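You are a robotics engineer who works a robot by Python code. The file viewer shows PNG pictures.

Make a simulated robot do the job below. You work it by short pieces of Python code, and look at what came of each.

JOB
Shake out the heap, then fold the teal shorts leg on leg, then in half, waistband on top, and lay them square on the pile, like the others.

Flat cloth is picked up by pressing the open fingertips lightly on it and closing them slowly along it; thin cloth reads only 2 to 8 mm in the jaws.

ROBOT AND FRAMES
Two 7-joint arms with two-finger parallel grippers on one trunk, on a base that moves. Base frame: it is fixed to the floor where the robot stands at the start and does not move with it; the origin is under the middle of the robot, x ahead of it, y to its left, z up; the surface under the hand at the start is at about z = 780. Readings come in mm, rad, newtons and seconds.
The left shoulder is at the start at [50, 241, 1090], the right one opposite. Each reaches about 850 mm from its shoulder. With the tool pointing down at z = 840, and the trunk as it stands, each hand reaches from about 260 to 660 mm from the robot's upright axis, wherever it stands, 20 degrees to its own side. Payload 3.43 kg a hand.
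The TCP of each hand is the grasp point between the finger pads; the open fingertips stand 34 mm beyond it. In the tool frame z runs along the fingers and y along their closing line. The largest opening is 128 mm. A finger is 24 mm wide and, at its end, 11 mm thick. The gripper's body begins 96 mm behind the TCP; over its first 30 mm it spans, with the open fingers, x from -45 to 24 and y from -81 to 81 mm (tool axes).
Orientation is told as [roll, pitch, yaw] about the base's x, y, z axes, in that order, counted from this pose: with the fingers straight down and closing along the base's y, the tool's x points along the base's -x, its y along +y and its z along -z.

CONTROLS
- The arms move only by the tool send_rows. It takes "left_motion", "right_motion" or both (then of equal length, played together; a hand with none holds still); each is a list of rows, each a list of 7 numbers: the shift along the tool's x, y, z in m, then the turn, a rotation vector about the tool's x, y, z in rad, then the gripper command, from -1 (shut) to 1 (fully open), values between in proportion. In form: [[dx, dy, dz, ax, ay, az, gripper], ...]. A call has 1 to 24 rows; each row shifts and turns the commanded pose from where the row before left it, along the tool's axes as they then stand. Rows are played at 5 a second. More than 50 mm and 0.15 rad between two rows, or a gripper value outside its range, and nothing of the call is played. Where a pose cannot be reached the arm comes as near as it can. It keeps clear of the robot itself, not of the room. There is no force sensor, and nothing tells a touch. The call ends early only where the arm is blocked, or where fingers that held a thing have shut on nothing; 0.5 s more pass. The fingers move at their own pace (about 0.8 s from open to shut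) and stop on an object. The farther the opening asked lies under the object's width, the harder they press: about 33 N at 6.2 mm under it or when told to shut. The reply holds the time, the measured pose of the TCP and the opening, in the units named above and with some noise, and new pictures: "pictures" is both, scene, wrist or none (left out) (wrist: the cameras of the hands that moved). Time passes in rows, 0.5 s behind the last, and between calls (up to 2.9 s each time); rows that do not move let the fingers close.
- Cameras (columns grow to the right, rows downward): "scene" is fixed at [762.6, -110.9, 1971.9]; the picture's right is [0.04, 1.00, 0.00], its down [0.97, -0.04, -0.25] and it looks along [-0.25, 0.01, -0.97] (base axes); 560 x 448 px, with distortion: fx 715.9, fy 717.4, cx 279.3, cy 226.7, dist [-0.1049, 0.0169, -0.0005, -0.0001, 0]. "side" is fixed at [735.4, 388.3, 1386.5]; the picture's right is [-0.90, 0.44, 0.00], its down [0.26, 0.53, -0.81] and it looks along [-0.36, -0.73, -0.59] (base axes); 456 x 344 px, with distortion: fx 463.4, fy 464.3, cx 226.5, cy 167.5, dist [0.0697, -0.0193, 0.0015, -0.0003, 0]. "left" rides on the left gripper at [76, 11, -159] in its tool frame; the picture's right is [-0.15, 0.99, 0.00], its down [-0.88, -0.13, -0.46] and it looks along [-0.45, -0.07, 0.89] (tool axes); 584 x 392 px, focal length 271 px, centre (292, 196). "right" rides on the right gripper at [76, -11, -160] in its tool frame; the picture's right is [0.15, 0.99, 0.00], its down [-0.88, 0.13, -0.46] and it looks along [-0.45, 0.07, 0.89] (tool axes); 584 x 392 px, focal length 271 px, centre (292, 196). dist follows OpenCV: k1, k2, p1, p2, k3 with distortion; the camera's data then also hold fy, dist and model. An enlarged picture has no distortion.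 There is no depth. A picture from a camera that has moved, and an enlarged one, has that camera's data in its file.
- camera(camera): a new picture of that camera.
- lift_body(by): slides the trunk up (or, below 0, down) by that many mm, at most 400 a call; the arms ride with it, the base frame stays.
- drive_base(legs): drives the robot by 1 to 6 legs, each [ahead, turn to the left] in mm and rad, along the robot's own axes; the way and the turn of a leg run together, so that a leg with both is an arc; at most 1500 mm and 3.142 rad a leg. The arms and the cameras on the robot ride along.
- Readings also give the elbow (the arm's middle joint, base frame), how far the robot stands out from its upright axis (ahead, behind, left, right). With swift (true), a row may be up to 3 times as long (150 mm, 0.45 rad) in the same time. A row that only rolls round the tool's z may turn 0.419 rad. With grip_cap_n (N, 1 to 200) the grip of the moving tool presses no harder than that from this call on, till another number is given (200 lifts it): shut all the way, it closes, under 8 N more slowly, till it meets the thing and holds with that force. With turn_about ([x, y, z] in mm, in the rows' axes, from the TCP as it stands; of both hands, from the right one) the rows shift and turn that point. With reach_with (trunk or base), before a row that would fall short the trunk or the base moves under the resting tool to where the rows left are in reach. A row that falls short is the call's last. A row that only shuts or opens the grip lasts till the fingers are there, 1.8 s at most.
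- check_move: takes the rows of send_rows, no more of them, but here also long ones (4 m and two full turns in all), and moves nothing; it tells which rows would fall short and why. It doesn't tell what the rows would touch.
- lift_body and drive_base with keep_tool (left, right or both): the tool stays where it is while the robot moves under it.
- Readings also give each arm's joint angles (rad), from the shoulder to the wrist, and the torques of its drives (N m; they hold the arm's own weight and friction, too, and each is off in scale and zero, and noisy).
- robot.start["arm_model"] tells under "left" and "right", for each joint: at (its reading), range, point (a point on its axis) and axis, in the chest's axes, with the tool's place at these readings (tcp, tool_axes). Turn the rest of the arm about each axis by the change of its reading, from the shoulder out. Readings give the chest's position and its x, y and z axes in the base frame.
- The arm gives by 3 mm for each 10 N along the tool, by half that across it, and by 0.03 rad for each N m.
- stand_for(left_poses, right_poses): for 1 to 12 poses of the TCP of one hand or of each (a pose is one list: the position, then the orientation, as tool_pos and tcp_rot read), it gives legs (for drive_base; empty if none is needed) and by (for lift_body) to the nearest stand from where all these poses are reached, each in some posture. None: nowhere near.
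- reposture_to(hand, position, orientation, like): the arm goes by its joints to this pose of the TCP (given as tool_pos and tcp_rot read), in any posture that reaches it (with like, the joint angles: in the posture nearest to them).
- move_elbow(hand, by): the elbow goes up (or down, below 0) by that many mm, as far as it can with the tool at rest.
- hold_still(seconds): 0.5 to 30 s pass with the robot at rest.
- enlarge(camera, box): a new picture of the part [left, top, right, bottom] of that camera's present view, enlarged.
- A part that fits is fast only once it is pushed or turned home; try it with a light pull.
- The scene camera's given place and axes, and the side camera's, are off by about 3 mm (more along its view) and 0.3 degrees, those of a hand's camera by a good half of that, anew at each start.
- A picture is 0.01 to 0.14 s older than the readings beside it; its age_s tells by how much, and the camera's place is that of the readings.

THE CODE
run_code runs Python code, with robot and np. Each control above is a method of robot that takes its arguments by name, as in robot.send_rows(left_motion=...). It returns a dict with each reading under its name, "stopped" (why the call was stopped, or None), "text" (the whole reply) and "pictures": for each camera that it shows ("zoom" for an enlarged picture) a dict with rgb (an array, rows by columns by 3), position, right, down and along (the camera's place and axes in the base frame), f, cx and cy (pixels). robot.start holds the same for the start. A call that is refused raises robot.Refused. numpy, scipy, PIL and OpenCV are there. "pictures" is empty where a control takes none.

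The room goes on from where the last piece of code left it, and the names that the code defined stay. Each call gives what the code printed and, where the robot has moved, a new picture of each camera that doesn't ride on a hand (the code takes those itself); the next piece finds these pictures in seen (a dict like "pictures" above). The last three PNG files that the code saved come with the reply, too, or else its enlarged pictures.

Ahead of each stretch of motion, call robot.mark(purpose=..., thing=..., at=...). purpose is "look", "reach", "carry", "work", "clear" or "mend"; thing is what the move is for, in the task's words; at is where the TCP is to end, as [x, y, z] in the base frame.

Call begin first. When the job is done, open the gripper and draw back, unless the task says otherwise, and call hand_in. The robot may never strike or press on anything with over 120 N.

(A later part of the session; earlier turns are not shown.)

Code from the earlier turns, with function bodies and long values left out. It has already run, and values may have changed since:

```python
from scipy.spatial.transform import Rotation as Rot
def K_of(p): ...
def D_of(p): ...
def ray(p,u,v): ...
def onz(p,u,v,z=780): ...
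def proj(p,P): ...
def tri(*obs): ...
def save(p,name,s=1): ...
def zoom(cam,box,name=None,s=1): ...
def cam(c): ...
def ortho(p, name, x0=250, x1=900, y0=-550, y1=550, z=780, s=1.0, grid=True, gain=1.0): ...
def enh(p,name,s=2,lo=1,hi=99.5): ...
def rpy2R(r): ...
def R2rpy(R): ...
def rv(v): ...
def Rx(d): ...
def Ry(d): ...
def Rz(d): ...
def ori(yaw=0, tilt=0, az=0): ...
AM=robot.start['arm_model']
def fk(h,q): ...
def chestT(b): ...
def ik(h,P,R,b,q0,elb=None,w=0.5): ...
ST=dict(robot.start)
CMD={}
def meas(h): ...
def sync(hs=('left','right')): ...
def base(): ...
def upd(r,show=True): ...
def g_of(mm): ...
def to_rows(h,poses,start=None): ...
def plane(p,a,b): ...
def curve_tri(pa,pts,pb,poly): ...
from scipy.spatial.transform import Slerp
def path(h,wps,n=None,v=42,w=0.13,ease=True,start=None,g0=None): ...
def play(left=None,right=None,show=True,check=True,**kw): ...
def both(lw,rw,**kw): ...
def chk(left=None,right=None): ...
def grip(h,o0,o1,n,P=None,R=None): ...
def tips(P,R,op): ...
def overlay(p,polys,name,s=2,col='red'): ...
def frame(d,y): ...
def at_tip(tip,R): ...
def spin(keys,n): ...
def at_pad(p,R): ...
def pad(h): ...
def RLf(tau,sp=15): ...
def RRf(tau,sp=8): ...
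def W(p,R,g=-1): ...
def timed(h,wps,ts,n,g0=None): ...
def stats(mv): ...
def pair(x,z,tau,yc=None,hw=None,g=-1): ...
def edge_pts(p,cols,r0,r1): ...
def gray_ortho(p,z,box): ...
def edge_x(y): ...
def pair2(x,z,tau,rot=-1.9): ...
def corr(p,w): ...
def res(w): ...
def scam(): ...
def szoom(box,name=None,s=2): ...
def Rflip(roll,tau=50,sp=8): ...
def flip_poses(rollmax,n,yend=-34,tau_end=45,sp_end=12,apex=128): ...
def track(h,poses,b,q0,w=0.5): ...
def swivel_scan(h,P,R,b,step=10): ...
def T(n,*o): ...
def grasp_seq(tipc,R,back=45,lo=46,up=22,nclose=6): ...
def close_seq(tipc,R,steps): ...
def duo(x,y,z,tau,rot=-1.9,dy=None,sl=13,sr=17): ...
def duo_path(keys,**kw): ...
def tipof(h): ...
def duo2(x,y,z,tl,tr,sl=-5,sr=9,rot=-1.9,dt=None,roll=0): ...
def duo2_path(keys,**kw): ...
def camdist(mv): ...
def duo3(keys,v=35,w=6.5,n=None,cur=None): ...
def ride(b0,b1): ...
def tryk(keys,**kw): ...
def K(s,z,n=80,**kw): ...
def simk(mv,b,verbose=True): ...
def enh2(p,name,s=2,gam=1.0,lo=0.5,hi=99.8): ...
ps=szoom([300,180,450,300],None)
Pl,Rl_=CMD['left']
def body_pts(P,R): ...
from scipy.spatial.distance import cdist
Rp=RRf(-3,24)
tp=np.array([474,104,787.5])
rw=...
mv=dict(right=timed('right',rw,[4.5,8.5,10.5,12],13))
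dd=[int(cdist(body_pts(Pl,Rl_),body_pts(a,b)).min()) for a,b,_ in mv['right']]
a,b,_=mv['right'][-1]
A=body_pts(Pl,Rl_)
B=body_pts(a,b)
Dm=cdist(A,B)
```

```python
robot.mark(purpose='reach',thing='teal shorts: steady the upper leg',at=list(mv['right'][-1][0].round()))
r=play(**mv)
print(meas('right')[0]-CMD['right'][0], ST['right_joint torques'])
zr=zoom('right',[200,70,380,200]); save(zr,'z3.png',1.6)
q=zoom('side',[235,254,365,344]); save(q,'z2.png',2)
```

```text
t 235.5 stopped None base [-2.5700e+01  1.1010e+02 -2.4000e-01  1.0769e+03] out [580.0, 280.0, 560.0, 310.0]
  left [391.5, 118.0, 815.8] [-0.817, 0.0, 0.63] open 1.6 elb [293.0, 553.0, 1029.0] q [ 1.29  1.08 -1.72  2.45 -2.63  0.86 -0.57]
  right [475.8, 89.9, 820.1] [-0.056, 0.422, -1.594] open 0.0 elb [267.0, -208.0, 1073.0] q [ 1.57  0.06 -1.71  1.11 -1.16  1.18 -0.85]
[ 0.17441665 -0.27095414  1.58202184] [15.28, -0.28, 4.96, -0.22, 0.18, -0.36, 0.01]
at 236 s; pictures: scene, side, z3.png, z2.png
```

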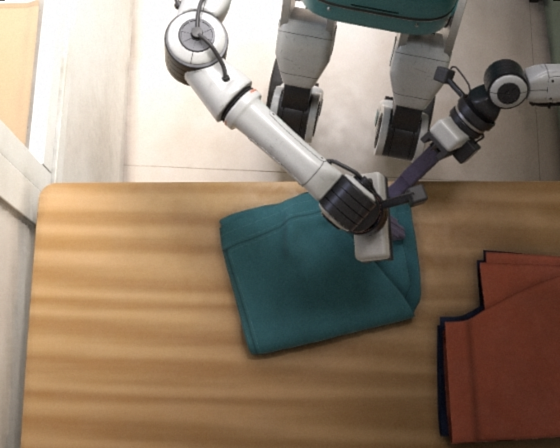

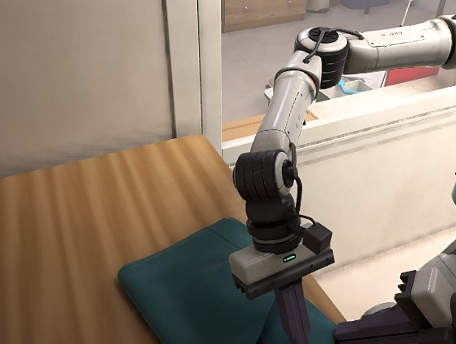

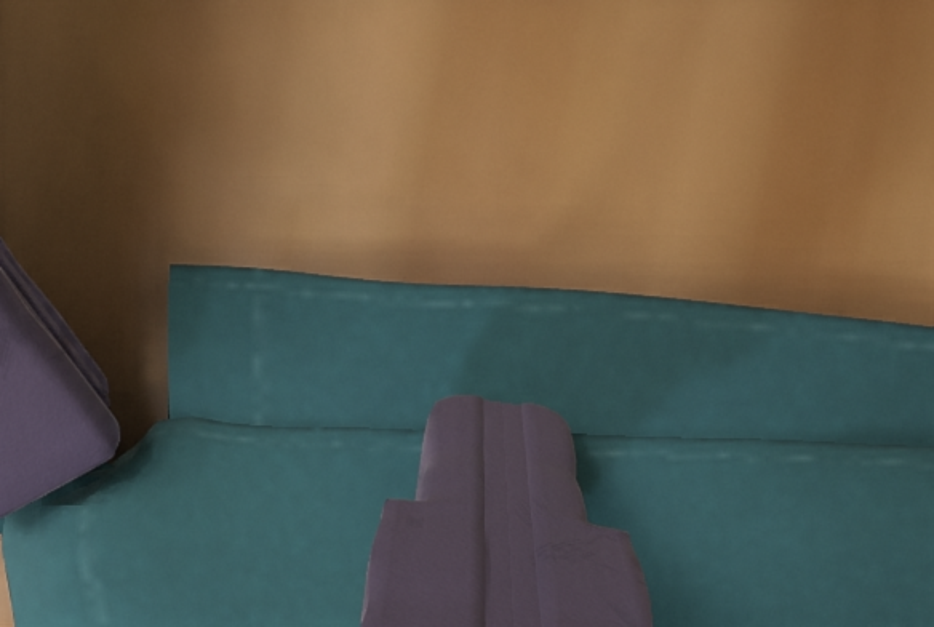

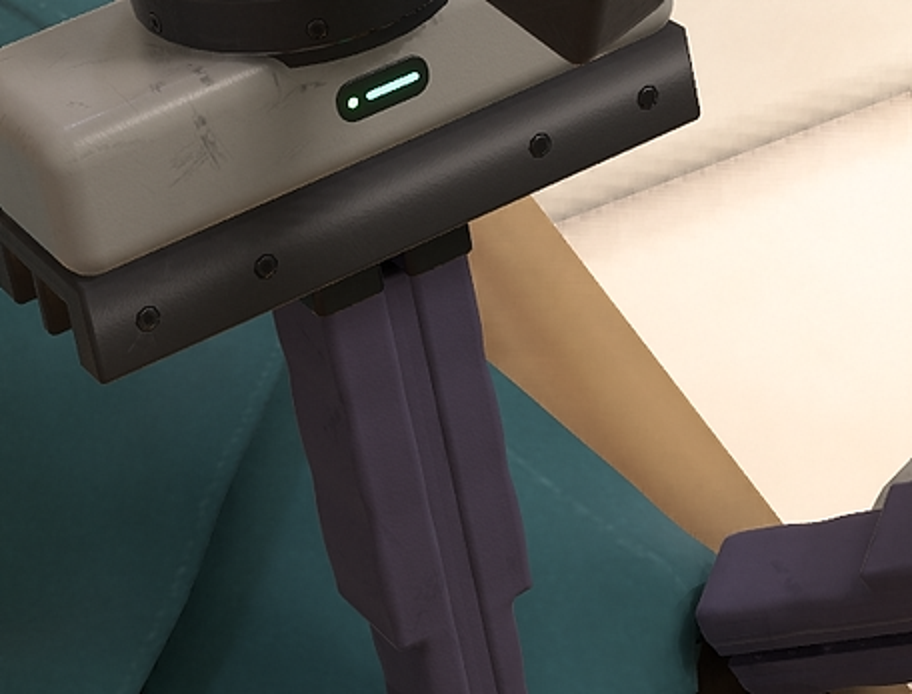

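```python
Rk4=Rz(-48)@RLf(47,0)
mv=dict(left=path('left',[(at_tip([398,99.5,792],Rk4),Rk4,-1)],n=4))
robot.mark(purpose='work',thing='teal shorts: pull the hem corner out flat',at=list(mv['left'][-1][0].round()))
r=play(**mv)
print(meas('right')[0]-CMD['right'][0], meas('left')[0]-CMD['left'][0])
zr=zoom('right',[150,90,310,210]); save(zr,'z3.png',1.6)
zk=zoom('left',[200,60,380,200]); save(zk,'z.png',1.6)
```

```text
t 236.6 stopped None base [-2.5700e+01  1.1010e+02 -2.4000e-01  1.0768e+03] out [580.0, 280.0, 560.0, 310.0]
  left [382.6, 117.6, 815.8] [-0.824, -0.005, 0.735] open 1.6 elb [301.0, 542.0, 1015.0] q [ 1.23  1.03 -1.7   2.5  -2.76  1.03 -0.41]
  right [475.3, 89.9, 820.1] [-0.058, 0.422, -1.592] open 0.0 elb [267.0, -208.0, 1073.0] q [ 1.57  0.06 -1.71  1.11 -1.16  1.18 -0.84]
[-0.32558335 -0.27095414  1.58202184] [ 1.23861896 -0.37905844  0.61205576]
at 237 s; pictures: scene, side, z3.png, z.png
```

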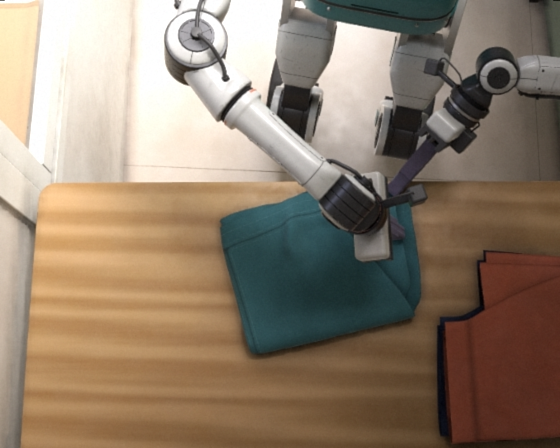

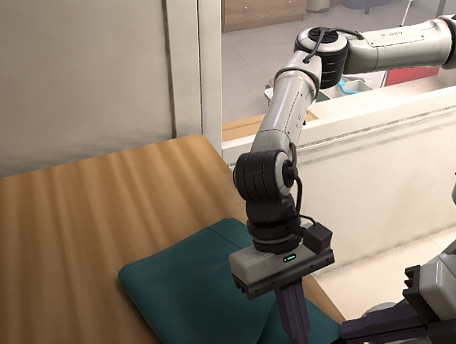

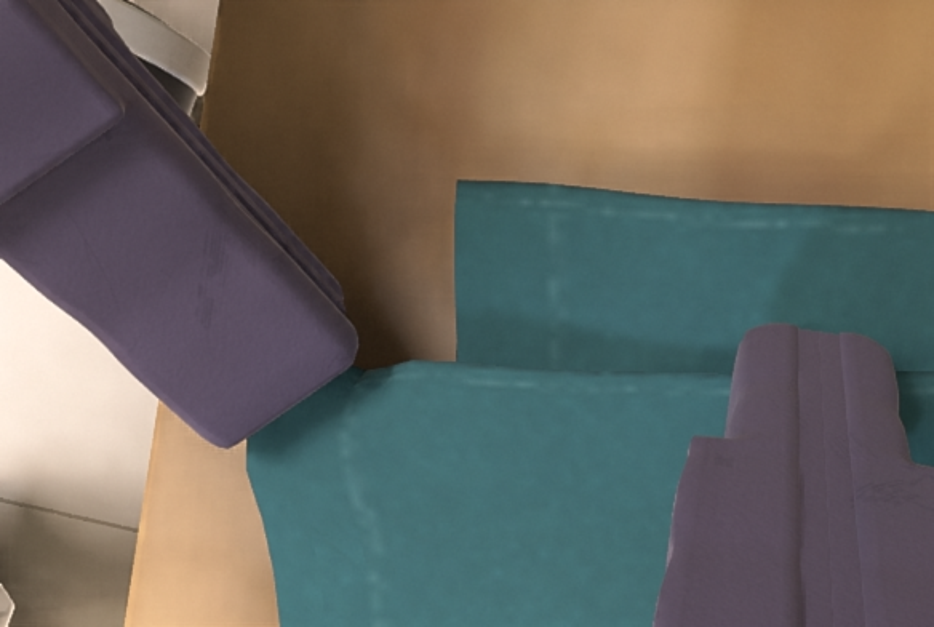

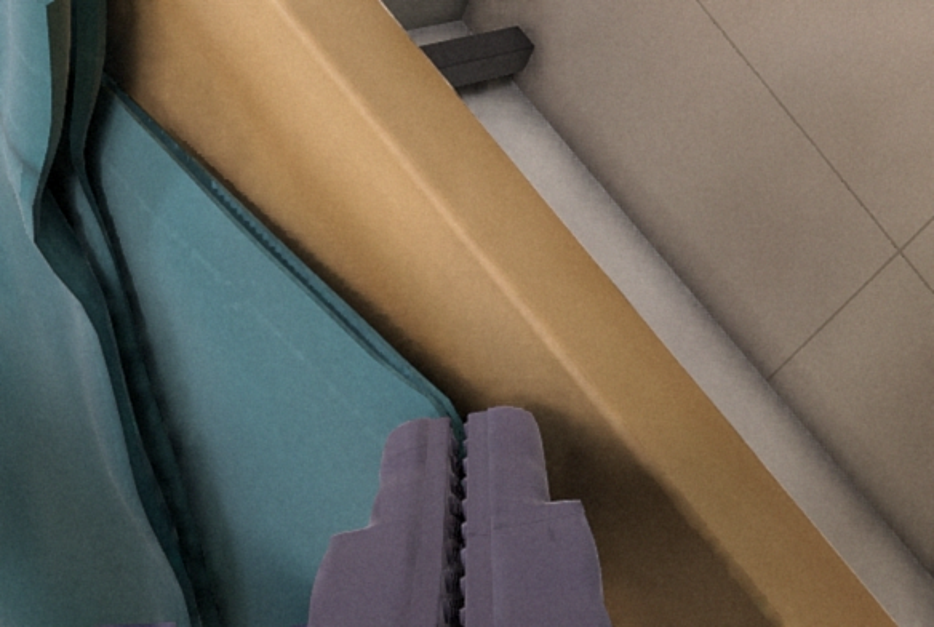

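```python
zr=zoom('right',[185,140,255,190]); enh2(zr,'z3.png',1.6)
p=szoom([372,178,422,218],None); enh2(p,'z.png',1.6)
q=zoom('side',[310,314,360,344]); enh2(q,'z2.png',1.6)
```

```text
at 237 s; pictures: z3.png, z.png, z2.png
```

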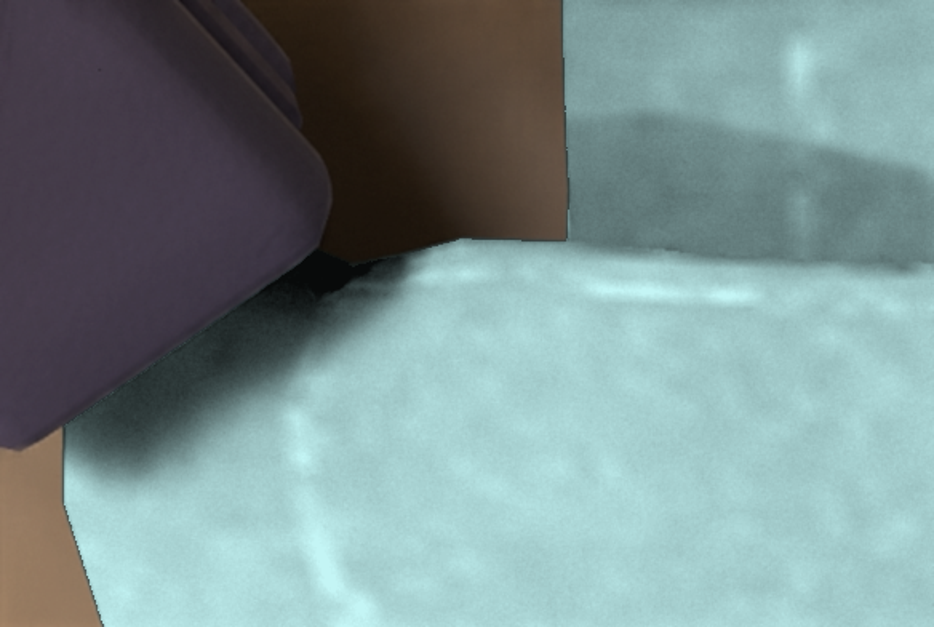

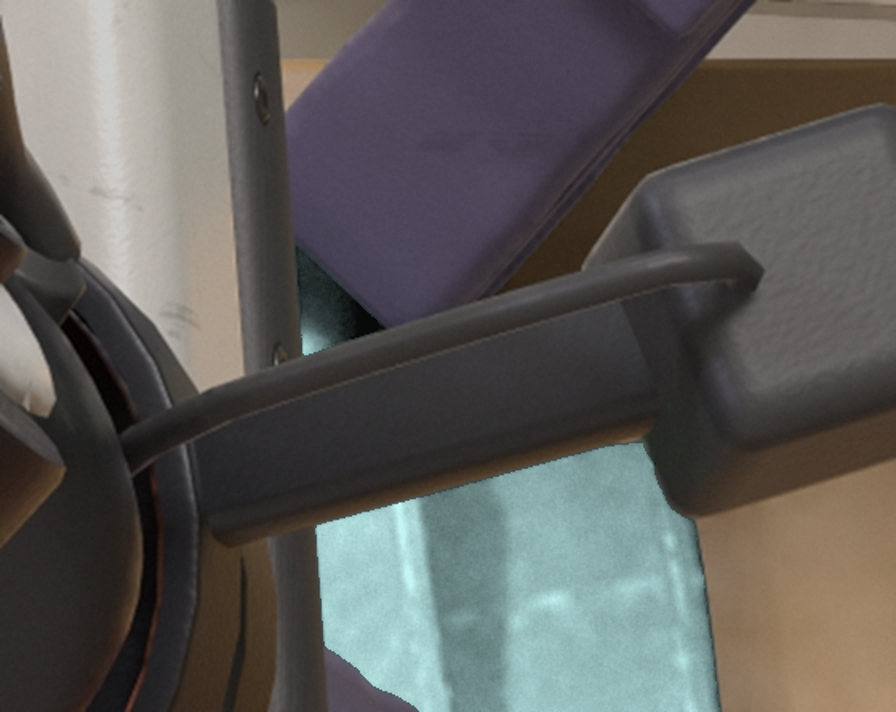

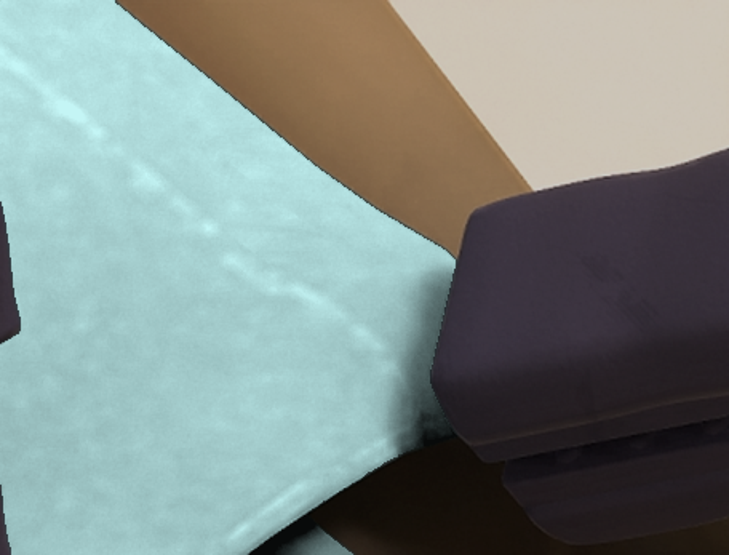

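```python
Pk=at_tip([394,100.5,792],Rk4)
r=play(left=path('left',[(Pk,Rk4,-1)],n=2),show=False)
print(meas('right')[0]-CMD['right'][0], meas('left')[0]-CMD['left'][0])
zr=zoom('right',[175,135,255,190]); enh2(zr,'z3.png',1.6)
robot.mark(purpose='clear',thing='teal shorts: let go of the hem corner',at=list((Pk+[-10,12,8]).round()))
d4=Rk4[:,2]
r=play(left=[(Pk+[0,0,1],Rk4,g_of(12)),(Pk+[0,0,3],Rk4,g_of(18)),(Pk+[0,0,4],Rk4,g_of(18)),(Pk+[-3,5,7],Rk4,g_of(18)),(Pk+[-6,13,14],Rk4,g_of(18))])
zr=zoom('right',[150,90,310,210]); save(zr,'z.png',1.6)
zk=zoom('left',[200,60,380,200]); save(zk,'z2.png',1.6)
```

```text
left off by [ 2.7 -1.2 -0.9]
[-0.72558335 -0.07095414  1.58202184] [ 2.73861896 -1.17905844 -0.88794424]
CHECK: left hand would fall short: row 2, 4, 5 (row 2: joint 4 at its end (1 is at the shoulder); short by 4.0 mm and 0.0 rad; the last pose is in reach with the trunk moved by 50.0 mm; with reach_with the robot looks for a place from which the rows are in reach)
at 237 s; pictures: scene, side, z3.png, z.png, z2.png
```

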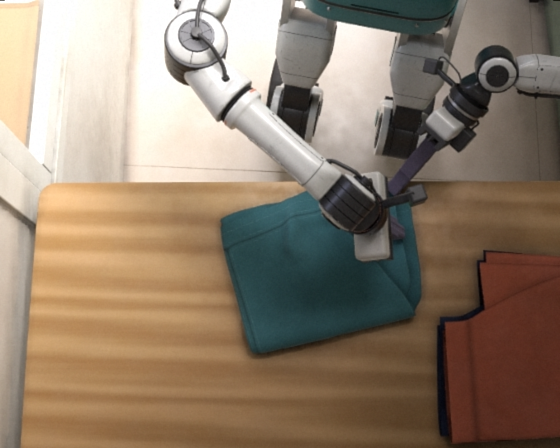

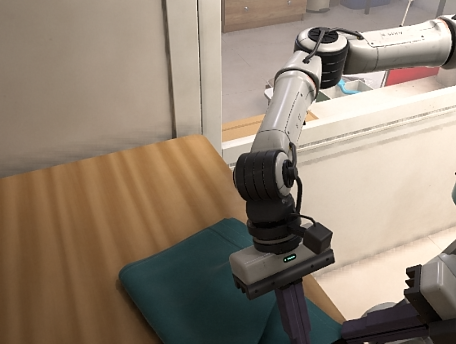

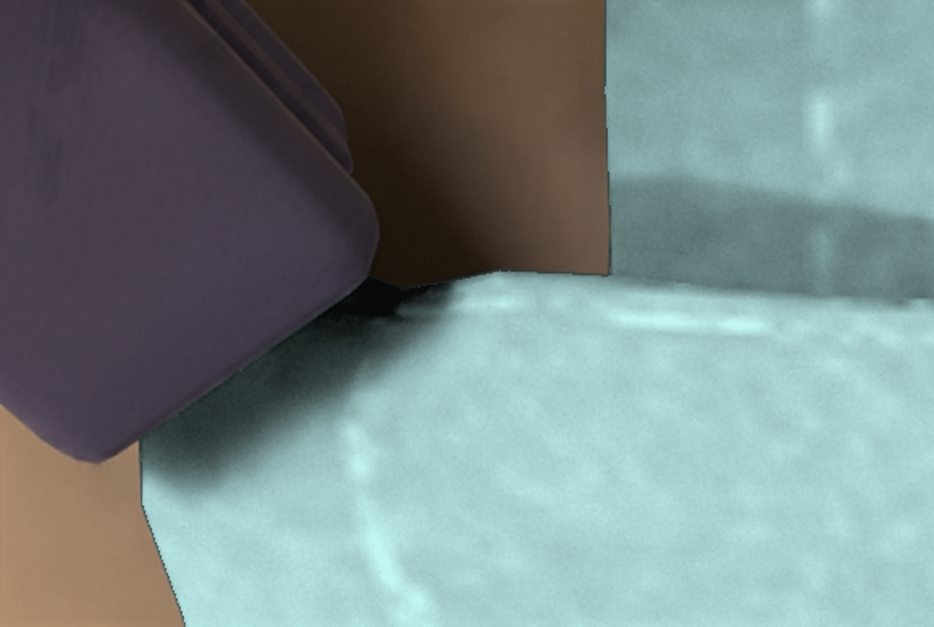

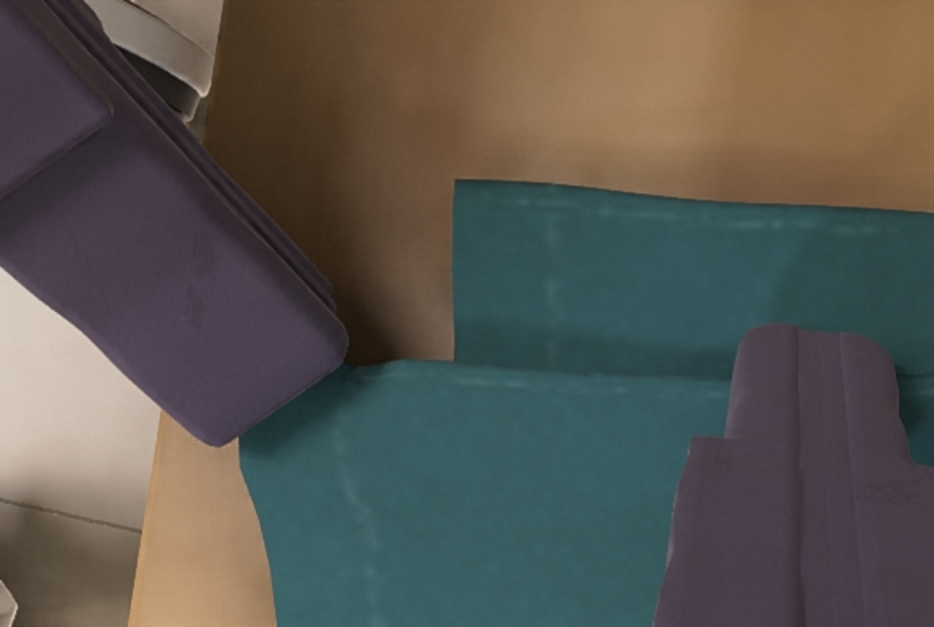

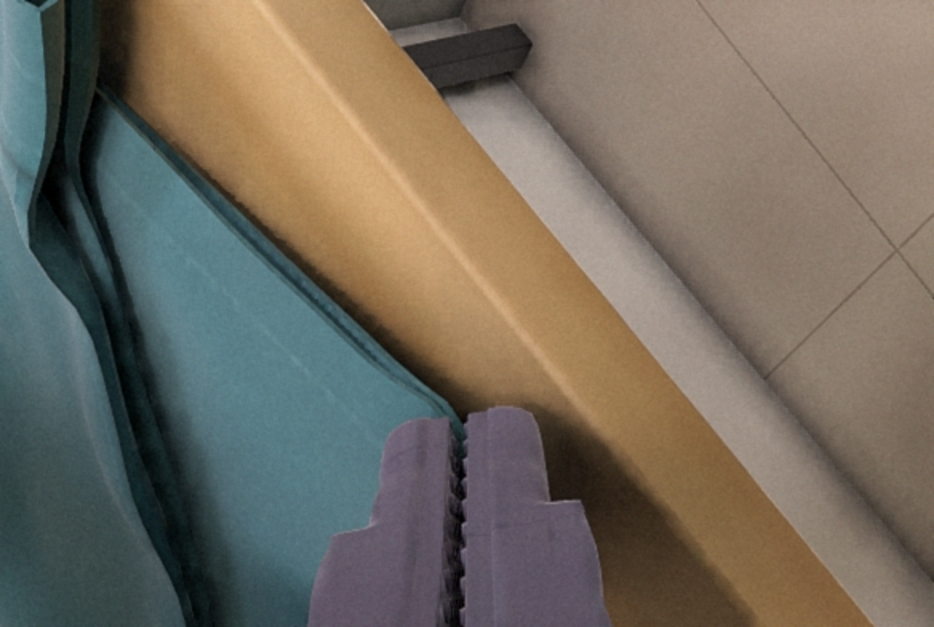

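```python
def Lk_(tip,az,tl,o): 
    R_=Rz(az)@RLf(tl,0); return (at_tip(tip,R_),R_,g_of(o))
lw=[Lk_([397,100,793],-50,46,12),Lk_([397,100,795],-53,45,18),Lk_([397,101,796],-55,45,18),Lk_([395,107,799],-58,44,18),Lk_([394,118,808],-62,42,18),Lk_([395,126,818],-64,40,18)]
chk(left=lw)
robot.mark(purpose='clear',thing='teal shorts: let go of the hem corner',at=list(lw[-1][0].round()))
r=play(left=lw)
zr=zoom('right',[150,90,310,210]); save(zr,'z.png',1.6)
zk=zoom('left',[200,40,380,180]); save(zk,'z2.png',1.6)
```

```text
every row is in reach
t 238.9 stopped None base [-2.5700e+01  1.1010e+02 -2.4000e-01  1.0768e+03] out [580.0, 280.0, 580.0, 310.0]
  left [385.1, 145.8, 844.5] [-0.702, 0.002, 0.452] open 18.4 elb [272.0, 577.0, 1065.0] q [ 1.51  1.2  -1.73  2.43 -2.07  0.8  -1.06]
  right [475.3, 90.2, 820.1] [-0.056, 0.422, -1.592] open 0.0 elb [267.0, -208.0, 1073.0] q [ 1.57  0.06 -1.71  1.11 -1.16  1.18 -0.85]
at 239 s; pictures: scene, side, z.png, z2.png
```

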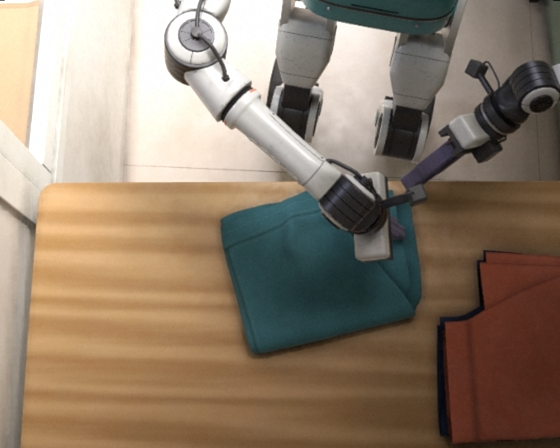

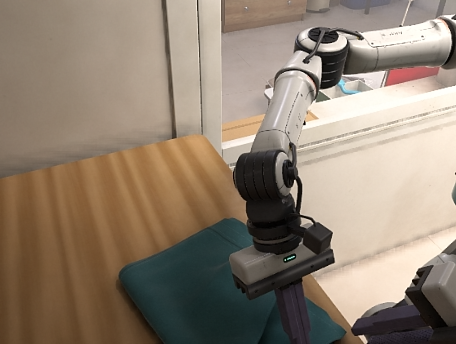

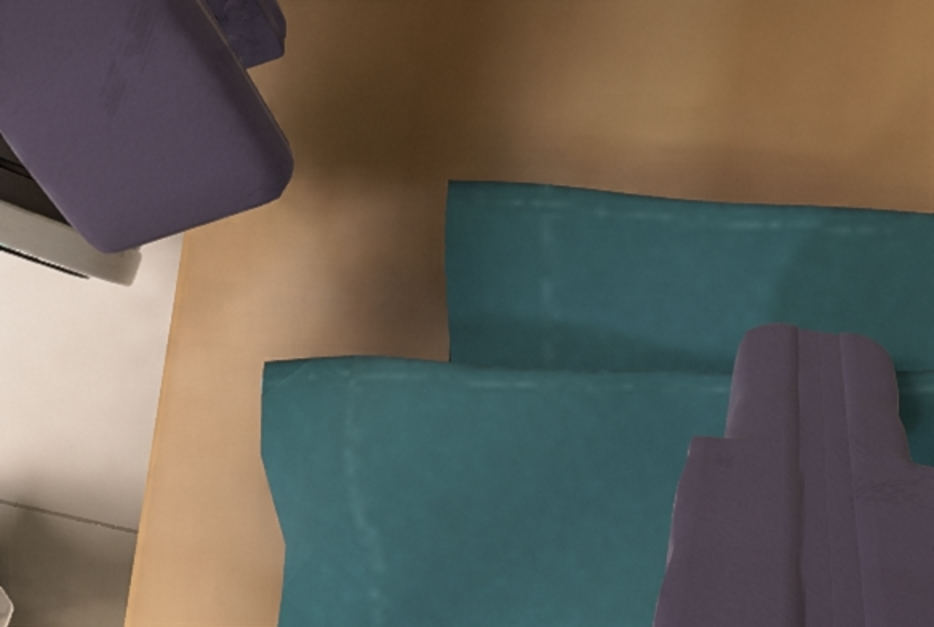

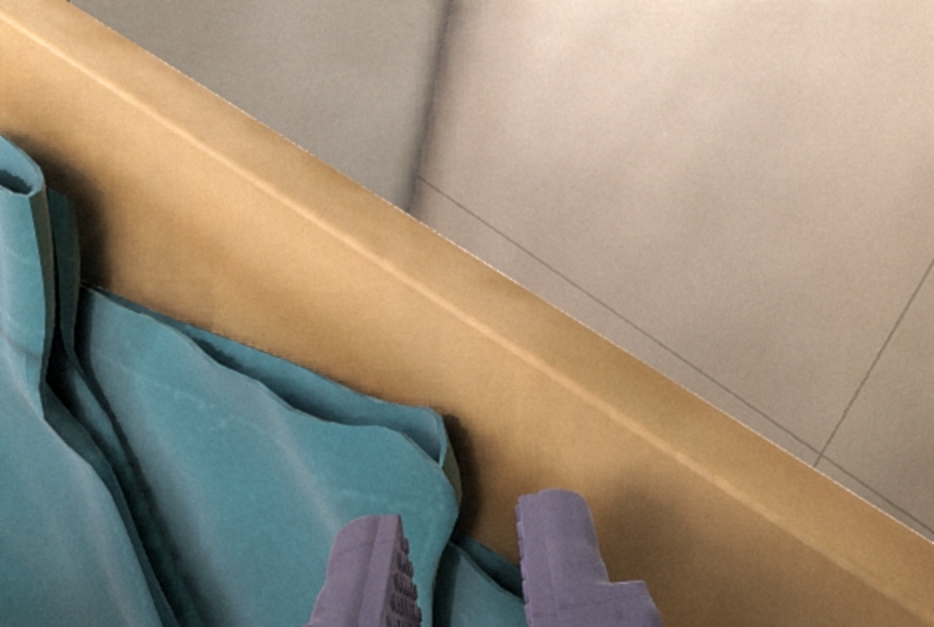

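```python
def pose(tip,R): return [*map(float,at_tip(tip,R)),*map(float,R2rpy(R))]
for x in (760,820,880,930):
    r_=robot.stand_for(right_poses=[pose([x,0,800],Rz(0)@RRf(0,0))],left_poses=[pose([x,240,800],RLf(0,0))])
    print(x,{k:v for k,v in r_.items() if k in('legs','by')},r_['text'][:200].replace('\n',' | '))
Rl9=Rz(90)@RLf(-12,7); Rr9=Rz(90)@RRf(-12,7)
r_=robot.stand_for(right_poses=[pose([785,420,810],Rr9),pose([785,190,1065],Rz(90)@RRf(-40,7))],left_poses=[pose([580,420,810],Rl9),pose([580,190,1065],Rz(90)@RLf(-40,7))])
print(r_['text'][:400])
save(zoom('side',[340,200,456,344]),'z2.png',1.5); save(zoom('scene',[250,0,480,184]),'z.png',1.6); save(cam('left'),'l.png',1.5)
```

```text
760 {'legs': [[0.0, 0.321], [237.2, 0.0], [0.0, -0.321]], 'by': 0.0} legs: [[0.0, 0.321], [237.2, 0.0], [0.0, -0.321]] | by: 0.0
820 {'legs': None, 'by': None} legs: None | by: None
880 {'legs': None, 'by': None} legs: None | by: None
930 {'legs': None, 'by': None} legs: None | by: None
legs: None
by: None
at 239 s; pictures: scene, side, z2.png, z.png, l.png
```

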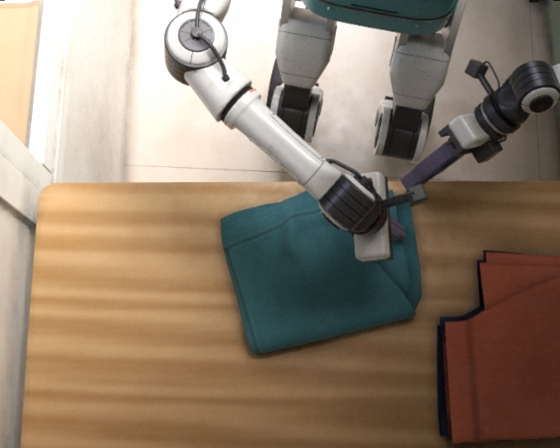

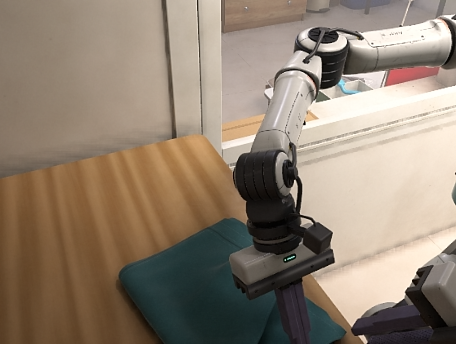

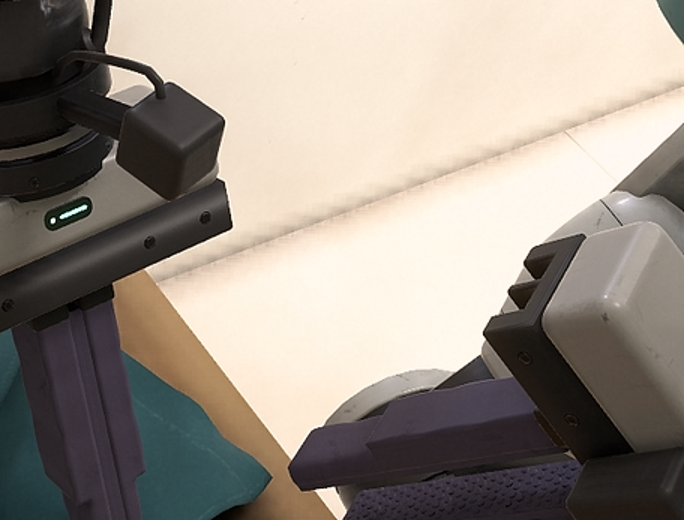

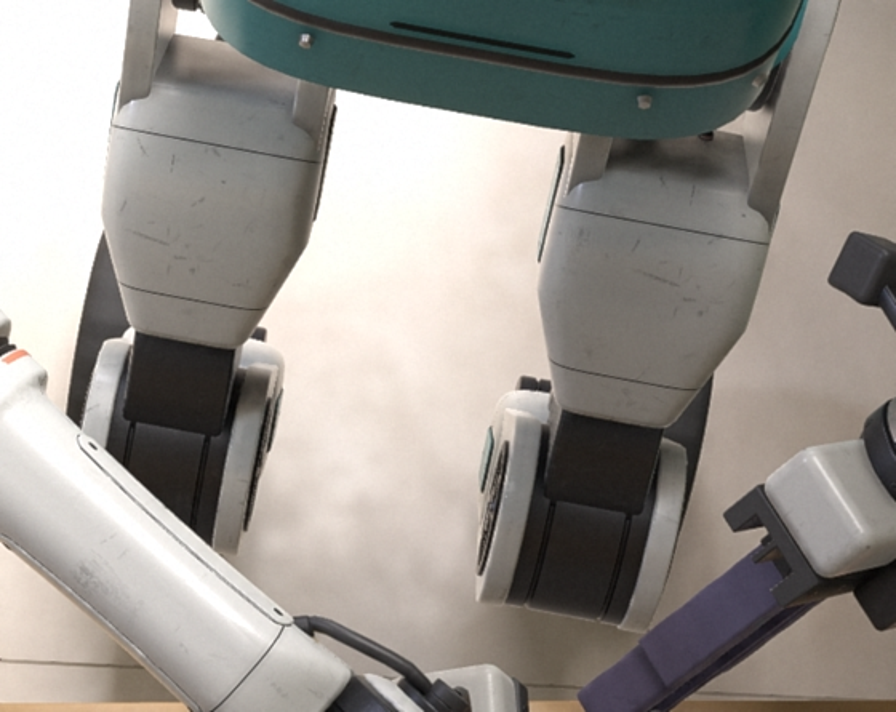

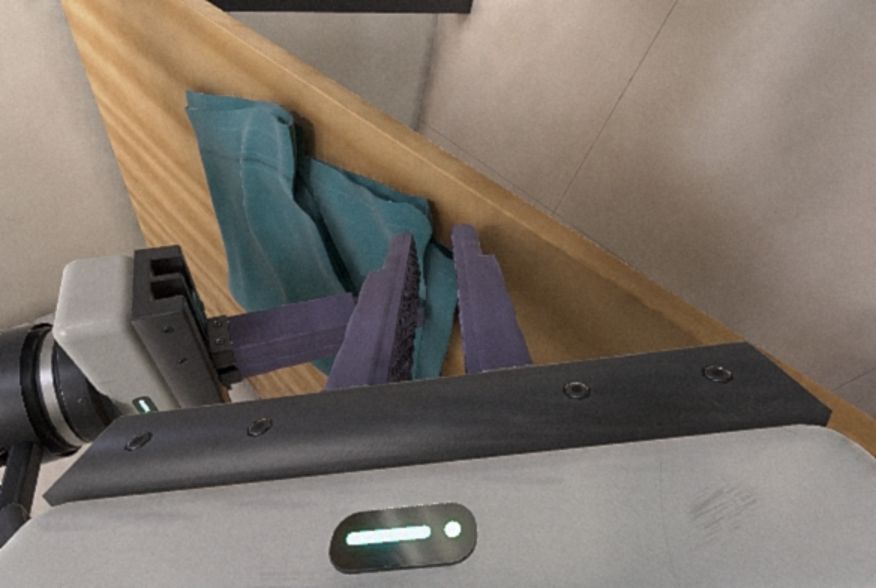

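```python
def standpos(r_):
    if r_['legs'] is None: return None
    b=base().copy()
    for d,t in r_['legs']:
        if abs(t)<1e-6 or abs(d)<1e-6:
            b[0]+=d*np.cos(b[2]); b[1]+=d*np.sin(b[2]); b[2]+=t
        else:
            Rr=d/t; b[0]+=Rr*(np.sin(b[2]+t)-np.sin(b[2])); b[1]-=Rr*(np.cos(b[2]+t)-np.cos(b[2])); b[2]+=t
    return [round(b[0]),round(b[1]),round(np.degrees(b[2])),r_['by']]
for x in (770,780,790,800,810):
    r_=robot.stand_for(right_poses=[pose([x,0,800],Rz(0)@RRf(0,0))],left_poses=[pose([x,240,800],RLf(0,0))])
    print(x,standpos(r_))
for tau,sp in((-12,7),(0,7),(15,7),(30,7),(0,15),(15,15),(30,15)):
    r_=robot.stand_for(right_poses=[pose([785,420,810],Rz(90)@RRf(tau,sp))],left_poses=[pose([580,420,810],Rz(90)@RLf(tau,7))])
    print(tau,sp,standpos(r_))
# body outline at table height
zs=szoom([250,0,480,184]); 
print('pelvis front',[onz(zs,u/1.6,v/1.6,z).round() for z in(700,800,900) for u,v in((330,85),(660,135))])
```

```text
770 [211, 129, -14, 0.0]
780 [211, 129, 1, -100.0]
790 [211, 129, 1, -100.0]
800 [211, 129, 1, 0.0]
810 [211, 129, 1, 0.0]
-12 7 [209, 439, 16, 100.0]
0 7 [209, 439, 16, 100.0]
15 7 [191, 366, 16, 100.0]
30 7 [246, 275, 1, 0.0]
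0 15 [209, 439, 16, 100.0]
15 15 None
30 15 None
pelvis front [array([  4.,  30., 700.]), array([ 40., 200., 700.]), array([ 64.,  19., 800.]), array([ 97., 176., 800.]), array([123.,   8., 900.]), array([153., 151., 900.])]
at 239 s; pictures: scene, side, 459_zoom.png
```

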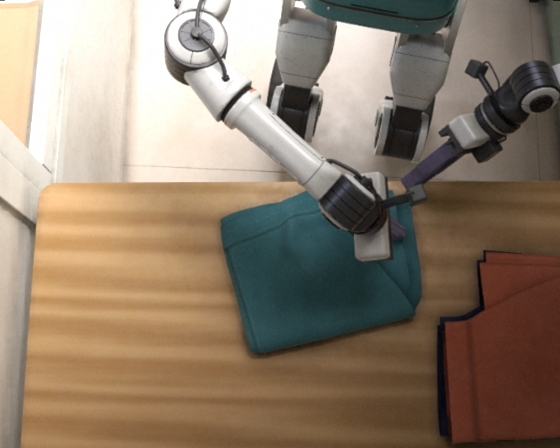

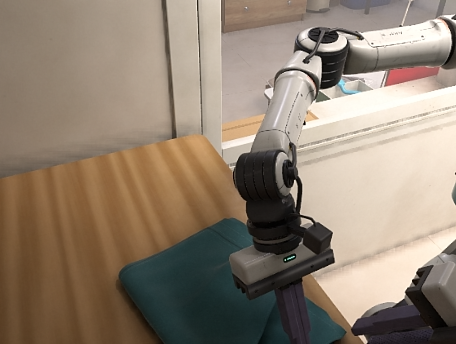

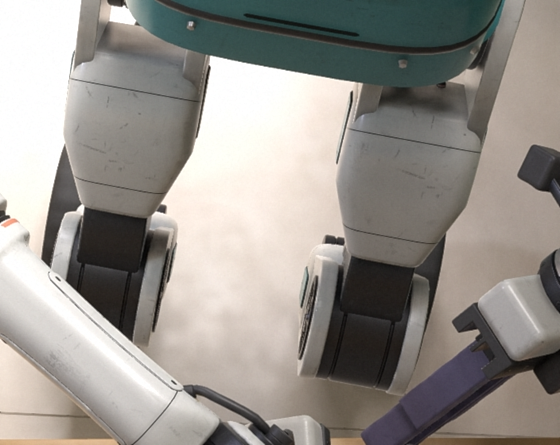

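```python
def duoF(x,y,z,ax,tau,sp=7,dt=200,g=-1,roll=0):
    Rr=Rz(ax)@Rx(roll); c=np.array([x,y,z],float)
    Rl_=Rr@RLf(tau,sp); Rr_=Rr@RRf(tau,sp)
    return (at_tip(c+Rr@[0,dt/2,0],Rl_),Rl_,g),(at_tip(c+Rr@[0,-dt/2,0],Rr_),Rr_,g)
def scan(name,ps,b):
    for h,(P_,R_,_) in zip(('left','right'),ps):
        s=[o for o in swivel_scan(h,P_,R_,b) if 0<=o[0]<=120 and o[1][5]>0]
        print(name,h,[(o[0],round(o[2],2),int(o[3][1])) for o in s][::2], s[len(s)//2][1].round(2) if s else None)
cz=base()[3]
bp=np.array([190,250,np.radians(-2),cz]); bl=np.array([190,250,np.radians(22),cz])
scan('pick',duoF(615,-25,786,12.5,-11),bp)
scan('lifted',duoF(590,-25,1075,20,-15),bp)
scan('touch',duoF(682,180,1060,90,-30),bl)
scan('mid',duoF(682,300,950,90,-20),bl)
scan('final',duoF(682,410,815,90,-5),bl)
b1=base().copy(); b1[2]=np.radians(20)
scan('W1 now',duoF(470,20,900,34.5,0),base()); scan('W1 turned',duoF(470,20,900,34.5,0),b1)
```

```text
pick left [(40, np.float64(0.06), 361), (60, np.float64(0.16), 385), (80, np.float64(0.21), 399), (100, np.float64(0.21), 401), (120, np.float64(0.17), 391)] [ 1.62 -0.19 -1.74  1.11 -1.25  1.32 -0.05]
pick right [(40, np.float64(0.09), -185), (60, np.float64(0.21), -223), (70, np.float64(0.45), -236), (90, np.float64(0.32), -245), (110, np.float64(0.08), -234)] [ 1.87  0.92 -2.12  1.43 -1.19  1.47 -1.42]
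lifted left [(20, np.float64(0.04), 359), (40, np.float64(0.11), 375), (60, np.float64(0.14), 382), (80, np.float64(0.14), 380), (100, np.float64(0.09), 369)] [ 2.15 -0.26 -1.53  0.83 -0.8   1.73  0.06]
lifted right [(50, np.float64(0.02), -147)] [ 2.49  0.53 -2.54  1.02 -0.69  1.97 -1.77]
touch left [(0, np.float64(0.1), 433), (20, np.float64(0.25), 488), (40, np.float64(0.34), 532), (60, np.float64(0.39), 561), (80, np.float64(0.38), 570), (100, np.float64(0.31), 559), (120, np.float64(0.19), 529)] [ 2.25 -0.01 -1.65  1.41 -0.72  1.1   1.02]
touch right [] None
mid left [(0, np.float64(0.0), 455), (20, np.float64(0.21), 525), (40, np.float64(0.46), 586), (60, np.float64(0.6), 628), (80, np.float64(0.63), 648), (100, np.float64(0.49), 643), (120, np.float64(0.22), 613)] [ 2.16  0.2  -1.84  1.69 -0.9   1.04  0.96]
mid right [] None
final left [(20, np.float64(0.05), 539), (40, np.float64(0.27), 606), (60, np.float64(0.54), 657), (80, np.float64(0.7), 683), (100, np.float64(0.42), 683), (120, np.float64(0.16), 656)] [ 1.86  0.32 -1.88  1.81 -1.41  1.17  1.07]
final right [] None
W1 now left [(30, np.float64(0.06), 352), (50, np.float64(0.34), 399), (70, np.float64(0.6), 424), (80, np.float64(0.55), 428), (100, np.float64(0.26), 417)] [-1.06  2.56  1.27  1.91 -1.24  1.32  0.52]
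W1 now right [(30, np.float64(0.06), -154), (50, np.float64(0.35), -175), (70, np.float64(0.38), -189), (90, np.float64(0.27), -194), (110, np.float64(0.15), -188)] [ 1.77  0.01 -1.69  0.67 -1.23  1.68 -1.74]
W1 turned left [(20, np.float64(0.02), 301), (40, np.float64(0.14), 343), (60, np.float64(0.21), 372), (80, np.float64(0.23), 385), (100, np.float64(0.2), 381), (120, np.float64(0.11), 359)] [ 1.92 -0.18 -1.69  1.26 -1.2   1.39  0.09]
W1 turned right [(40, np.float64(0.09), -227), (60, np.float64(0.32), -273), (70, np.float64(0.35), -288), (80, np.float64(0.16), -297), (100, np.float64(0.2), -297)] [ 2.15  1.07 -2.06  1.61 -1.18  1.56 -1.34]
at 239 s; pictures: none, as the robot has not moved
```

```python
def scan1(name,h,P_,R_,b):
    s=[o for o in swivel_scan(h,P_,R_,b) if -10<=o[0]<=150 and o[1][5]>0 and o[1][0]>0]
    if s:
        best=max(s,key=lambda o:o[2]); print(name,h,'sw',s[0][0],s[-1][0],'best',best[0],round(best[2],2),best[1].round(2),best[3].round())
    else:
        q_,e_,el,wr=ik(h,P_,R_,b,np.array(ST[h+'_joint angles'])); c,C=chestT(b)
        print(name,h,'NONE',q_.round(2),round(e_),'wr',(C.T@(wr-c)).round())
for hd in(22,32):
  for dz in(0,100):
    b=np.array([190,250,np.radians(hd),cz+dz]); print('--',hd,dz)
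    for nm,(y,z),taus in(('touch',(180,1060),(-20,0,20)),('final',(410,815),(-5,10))):
        for tau in taus:
            ps=duoF(682,y,z,90,tau)
            scan1(f'{nm} {tau}','right',*ps[1][:2],b)
            if nm=='touch': scan1(f'{nm} {tau}','left',*ps[0][:2],b)
print(AM['right']['range'])
```

```text
-- 22 0
touch -20 right NONE [ 2.27  0.16 -2.54  0.71 -0.77  1.98 -2.54] 1 wr [ 586. -214.  235.]
touch -20 left sw 0 120 best 60 0.26 [ 2.26 -0.14 -1.58  1.26 -0.82  1.31  1.07] [ 388.  522. 1270.]
touch 0 right sw 50 80 best 50 0.16 [ 2.36  0.42 -2.41  0.91 -0.69  1.81 -2.51] [ 567.   19. 1272.]
touch 0 left NONE [ 2.35 -0.37 -1.57  1.02 -0.91  1.61  1.05] 14 wr [ 303. -182.  249.]
touch 20 right sw 60 110 best 70 0.34 [ 2.35  0.72 -2.21  1.08 -0.69  1.67 -2.49] [ 567.  -65. 1240.]
touch 20 left NONE [ 2.41 -0.37 -1.57  1.15 -1.01  1.72  1.08] 76 wr [ 262. -189.  236.]
final -5 right NONE [ 1.6  -0.23 -1.89  0.13 -1.23  1.69 -2.4 ] 10 wr [636. -68.   6.]
final 10 right sw 40 150 best 80 0.57 [ 1.64  0.17 -1.74  0.74 -1.2   1.44 -2.22] [ 625.  131. 1094.]
-- 22 100
touch -20 right sw 40 70 best 50 0.19 [ 2.14  0.33 -2.3   1.   -0.99  1.82 -2.31] [ 599.   63. 1325.]
touch -20 left sw 10 130 best 70 0.29 [ 2.02 -0.11 -1.58  1.47 -1.11  1.18  1.22] [ 423.  544. 1308.]
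touch 0 right sw 50 100 best 60 0.31 [ 2.22  0.59 -2.25  1.18 -0.89  1.62 -2.36] [ 590.  -20. 1328.]
touch 0 left NONE [ 2.1  -0.37 -1.57  1.21 -1.15  1.5   1.2 ] 7 wr [ 306. -190.  151.]
touch 20 right sw 60 120 best 80 0.48 [ 2.1   0.9  -1.97  1.31 -0.93  1.53 -2.41] [ 584. -100. 1274.]
touch 20 left NONE [ 2.14 -0.37 -1.57  1.32 -1.23  1.65  1.24] 75 wr [ 275. -190.  144.]
final -5 right NONE [ 1.44 -0.22 -1.93  0.13 -1.25  1.52 -2.4 ] 16 wr [629. -70. -92.]
final 10 right sw 40 150 best 90 0.53 [ 1.41  0.13 -1.6   0.65 -1.42  1.36 -2.28] [ 618.  142. 1127.]
-- 32 0
touch -20 right sw 50 50 best 50 0.02 [ 2.41  0.48 -2.45  1.04 -0.93  1.98 -2.35] [ 600.   65. 1274.]
touch -20 left sw 20 90 best 60 0.07 [ 2.26 -0.33 -1.52  1.07 -0.79  1.35  0.93] [ 356.  496. 1259.]
touch 0 right sw 60 80 best 70 0.13 [ 2.46  0.76 -2.27  1.17 -0.92  1.88 -2.31] [ 602.  -17. 1251.]
touch 0 left NONE [ 2.43 -0.37 -1.57  1.13 -0.82  1.45  0.96] 49 wr [ 262. -188.  244.]
touch 20 right sw 70 110 best 80 0.23 [ 2.58  0.99 -2.33  1.29 -0.79  1.7  -2.38] [ 586.  -84. 1223.]
touch 20 left NONE [ 2.54 -0.37 -1.57  1.24 -0.9   1.55  0.99] 108 wr [ 215. -191.  238.]
final -5 right sw 40 130 best 60 0.46 [ 1.77  0.21 -2.1   0.76 -1.02  1.53 -2.13] [ 643.  191. 1127.]
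final 10 right sw 40 150 best 80 0.63 [ 1.68  0.52 -1.77  1.11 -1.23  1.38 -2.05] [ 668.  102. 1103.]
-- 32 100
touch -20 right sw 50 70 best 60 0.16 [ 2.24  0.65 -2.29  1.27 -1.09  1.85 -2.16] [ 630.   35. 1325.]
touch -20 left sw 30 100 best 70 0.09 [ 2.01 -0.31 -1.55  1.3  -1.07  1.21  1.07] [ 386.  524. 1302.]
touch 0 right sw 60 100 best 70 0.27 [ 2.36  0.89 -2.3   1.41 -1.01  1.67 -2.24] [ 614.  -43. 1313.]
touch 0 left NONE [ 2.17 -0.37 -1.57  1.32 -1.09  1.36  1.12] 47 wr [ 270. -190.  150.]
touch 20 right sw 80 120 best 90 0.41 [ 2.21  1.21 -1.98  1.49 -1.04  1.6  -2.3 ] [ 601. -112. 1246.]
touch 20 left NONE [ 2.26 -0.37 -1.57  1.41 -1.16  1.48  1.15] 111 wr [ 234. -187.  151.]
final -5 right sw 40 150 best 70 0.57 [ 1.53  0.2  -1.94  0.68 -1.24  1.44 -2.14] [ 643.  198. 1156.]
final 10 right sw 40 150 best 80 0.77 [ 1.49  0.49 -1.77  1.04 -1.31  1.23 -2.1 ] [ 667.  112. 1150.]
[[-1.15192, 2.96706], [-0.40143, 2.56563], [-2.56563, 2.56563], [0.03491, 2.51327], [-2.86234, 2.86234], [-2.00713, 2.00713], [-3.00197, 3.00197]]
at 239 s; pictures: none, as the robot has not moved
```

```python
def RRo(tau,sp=0): return Ry(-tau)@Rx(sp)@ori(90)
def duoG(x,y,z,ax,tl,tr,sl=2,sr=0,dt=202,g=-1,roll=0):
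    Rr=Rz(ax)@Rx(roll); c=np.array([x,y,z],float)
    Rl_=Rr@RLf(tl,sl); Rr_=Rr@RRo(tr,sr)
    return (at_tip(c+Rr@[0,dt/2,0],Rl_),Rl_,g),(at_tip(c+Rr@[0,-dt/2,0],Rr_),Rr_,g)
def marg(h,P_,R_,b):
    s=[o for o in swivel_scan(h,P_,R_,b) if -10<=o[0]<=120 and o[1][5]>0 and o[1][0]>0]
    if not s: return -1
    return round(float(max(min(o[2],o[1][3]-0.35) for o in s)),2)
for by in(250,280):
  for dz in(0,70):
    for hp in(-10,-3,4):
        b=np.array([190,by,np.radians(hp),cz+dz])
        print('pick',by,dz,hp,[[marg(h,*p_[:2],b) for h,p_ in zip(('left','right'),ps)] for ps in(duoG(615,-25,786,12.5,-11,-11),duoG(560,-10,1065,15,-5,5))])
    for hl in(18,24,30):
        b=np.array([190,by,np.radians(hl),cz+dz])
        print('  lay',by,dz,hl,[[marg(h,*p_[:2],b) for h,p_ in zip(('left','right'),ps)] for ps in(duoG(682,180,1060,90,-28,-5),duoG(682,300,950,90,-18,-5),duoG(682,410,815,90,-10,0),duoG(682,440,880,90,-10,8))])
```

```text
pick 250 0 -10 [[0.34, 0.51], [0.32, 0.33]]
pick 250 0 -3 [[0.15, 0.47], [0.17, 0.24]]
pick 250 0 4 [[-1, 0.42], [0.01, 0.22]]
  lay 250 0 18 [[0.41, 0.25], [0.66, 0.37], [0.71, 0.14], [0.68, 0.15]]
  lay 250 0 24 [[0.28, 0.22], [0.53, 0.39], [0.72, 0.47], [0.72, 0.47]]
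  lay 250 0 30 [[0.16, 0.17], [0.39, 0.39], [0.59, 0.6], [0.63, 0.62]]
pick 250 70 -10 [[0.33, 0.57], [0.36, 0.36]]
pick 250 70 -3 [[0.14, 0.52], [0.22, 0.33]]
pick 250 70 4 [[-1, 0.52], [0.06, 0.44]]
  lay 250 70 18 [[0.44, 0.35], [0.67, 0.49], [0.74, 0.08], [0.7, 0.22]]
  lay 250 70 24 [[0.31, 0.3], [0.54, 0.45], [0.7, 0.43], [0.73, 0.51]]
  lay 250 70 30 [[0.19, 0.3], [0.4, 0.46], [0.58, 0.62], [0.65, 0.66]]
pick 280 0 -10 [[0.23, 0.5], [0.21, 0.3]]
pick 280 0 -3 [[0.03, 0.45], [0.04, 0.23]]
pick 280 0 4 [[-1, 0.41], [-1, 0.35]]
  lay 280 0 18 [[0.32, 0.21], [0.57, 0.38], [0.73, 0.39], [0.71, 0.39]]
  lay 280 0 24 [[0.2, 0.23], [0.45, 0.41], [0.65, 0.59], [0.7, 0.61]]
  lay 280 0 30 [[0.07, 0.16], [0.32, 0.34], [0.52, 0.61], [0.58, 0.62]]
pick 280 70 -10 [[0.21, 0.57], [0.26, 0.36]]
pick 280 70 -3 [[0.0, 0.52], [0.1, 0.24]]
pick 280 70 4 [[-1, 0.52], [-1, 0.44]]
  lay 280 70 18 [[0.35, 0.36], [0.58, 0.48], [0.75, 0.35], [0.71, 0.44]]
  lay 280 70 24 [[0.22, 0.29], [0.45, 0.45], [0.65, 0.6], [0.72, 0.65]]
  lay 280 70 30 [[0.1, 0.27], [0.33, 0.47], [0.51, 0.63], [0.59, 0.67]]
at 239 s; pictures: none, as the robot has not moved
```

```python
robot.mark(purpose='clear',thing='teal shorts: lift the hands off',at=[476,90,870])
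r=upd(robot.lift_body(by=50)); sync()
W1=duoG(475,18,895,35.5,0,-2,g=g_of(48))
Pl,Rl_=CMD['left']; Pr,Rr_=CMD['right']
Rm=Rz(-165)@ori(0)  # half way round, camera toward the wall
lw=[(W1[0][0]*0.5+Pl*0.5+[0,8,6],Slerp([0,1],Rot.from_matrix([Rl_,W1[0][1]]))(0.5).as_matrix(),g_of(35)),W1[0]]
rw=[(W1[1][0]*0.75+Pr*0.25+[0,0,8],Rm,g_of(25)),W1[1]]
mv=dict(left=timed('left',lw,[1,2],21),right=timed('right',rw,[1,2],21)); stats(mv)
print([int(cdist(body_pts(a[0],a[1]),body_pts(b[0],b[1])).min()) for a,b in zip(mv['left'],mv['right'])]); chk(**mv)
```

```text
t 240.1 stopped None base [-2.5700e+01  1.1010e+02 -2.4000e-01  1.1268e+03] out [580.0, 280.0, 580.0, 310.0]
  left [385.9, 144.8, 893.8] [-0.702, 0.002, 0.454] open 18.4 elb [273.0, 576.0, 1116.1] q [ 1.52  1.2  -1.74  2.43 -2.08  0.8  -1.06]
  right [475.9, 90.2, 867.5] [-0.058, 0.421, -1.592] open 0.0 elb [267.0, -207.0, 1126.0] q [ 1.58  0.06 -1.74  1.11 -1.14  1.17 -0.85]
left 21 max step 4.0 0.091
right 21 max step 17.7 0.136
dist [101, 111, 122, 133, 145, 155, 165, 174, 181, 187, 191, 195, 199, 202, 204, 206, 207, 207, 206, 204, 202]
[68, 77, 76, 75, 74, 76, 79, 84, 88, 81, 78, 78, 80, 84, 90, 96, 103, 92, 82, 72, 68]
every row is in reach
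at 240 s; pictures: scene, side
```

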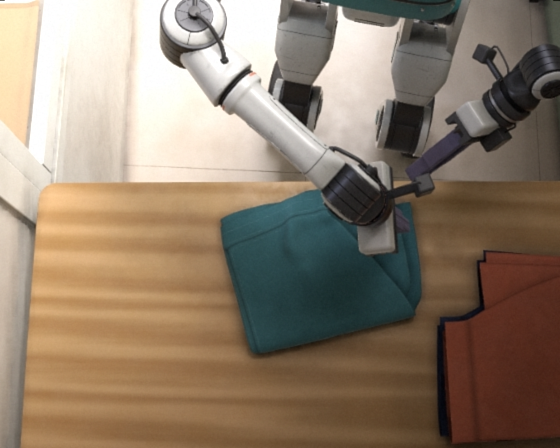

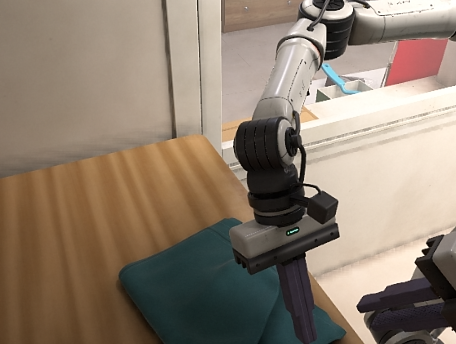

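```python
robot.mark(purpose='reach',thing='teal shorts: the fold, to carry them to the pile',at=[615,-25,820])
r=play(**mv)
zs=zoom('side',[336,220,456,344]); save(zs,'z2.png',1.5); 
zc=szoom([250,0,480,184]); save(zc,'z.png',1.6)
```

```text
t 244.8 stopped None base [-2.570e+01  1.101e+02 -2.400e-01  1.127e+03] out [680.0, 280.0, 440.0, 300.0]
  left [414.2, 101.5, 929.5] [-0.002, 0.035, 2.189] open 47.6 elb [380.0, 407.0, 1154.0] q [ 1.67  0.54 -1.56  1.84 -1.5   1.58  0.59]
  right [534.0, -63.8, 930.5] [0.038, 0.003, 2.185] open 47.0 elb [265.0, -173.0, 1199.0] q [ 1.84 -0.06 -2.09  0.75 -1.    1.46  1.41]
at 245 s; pictures: scene, side, z2.png, z.png
```

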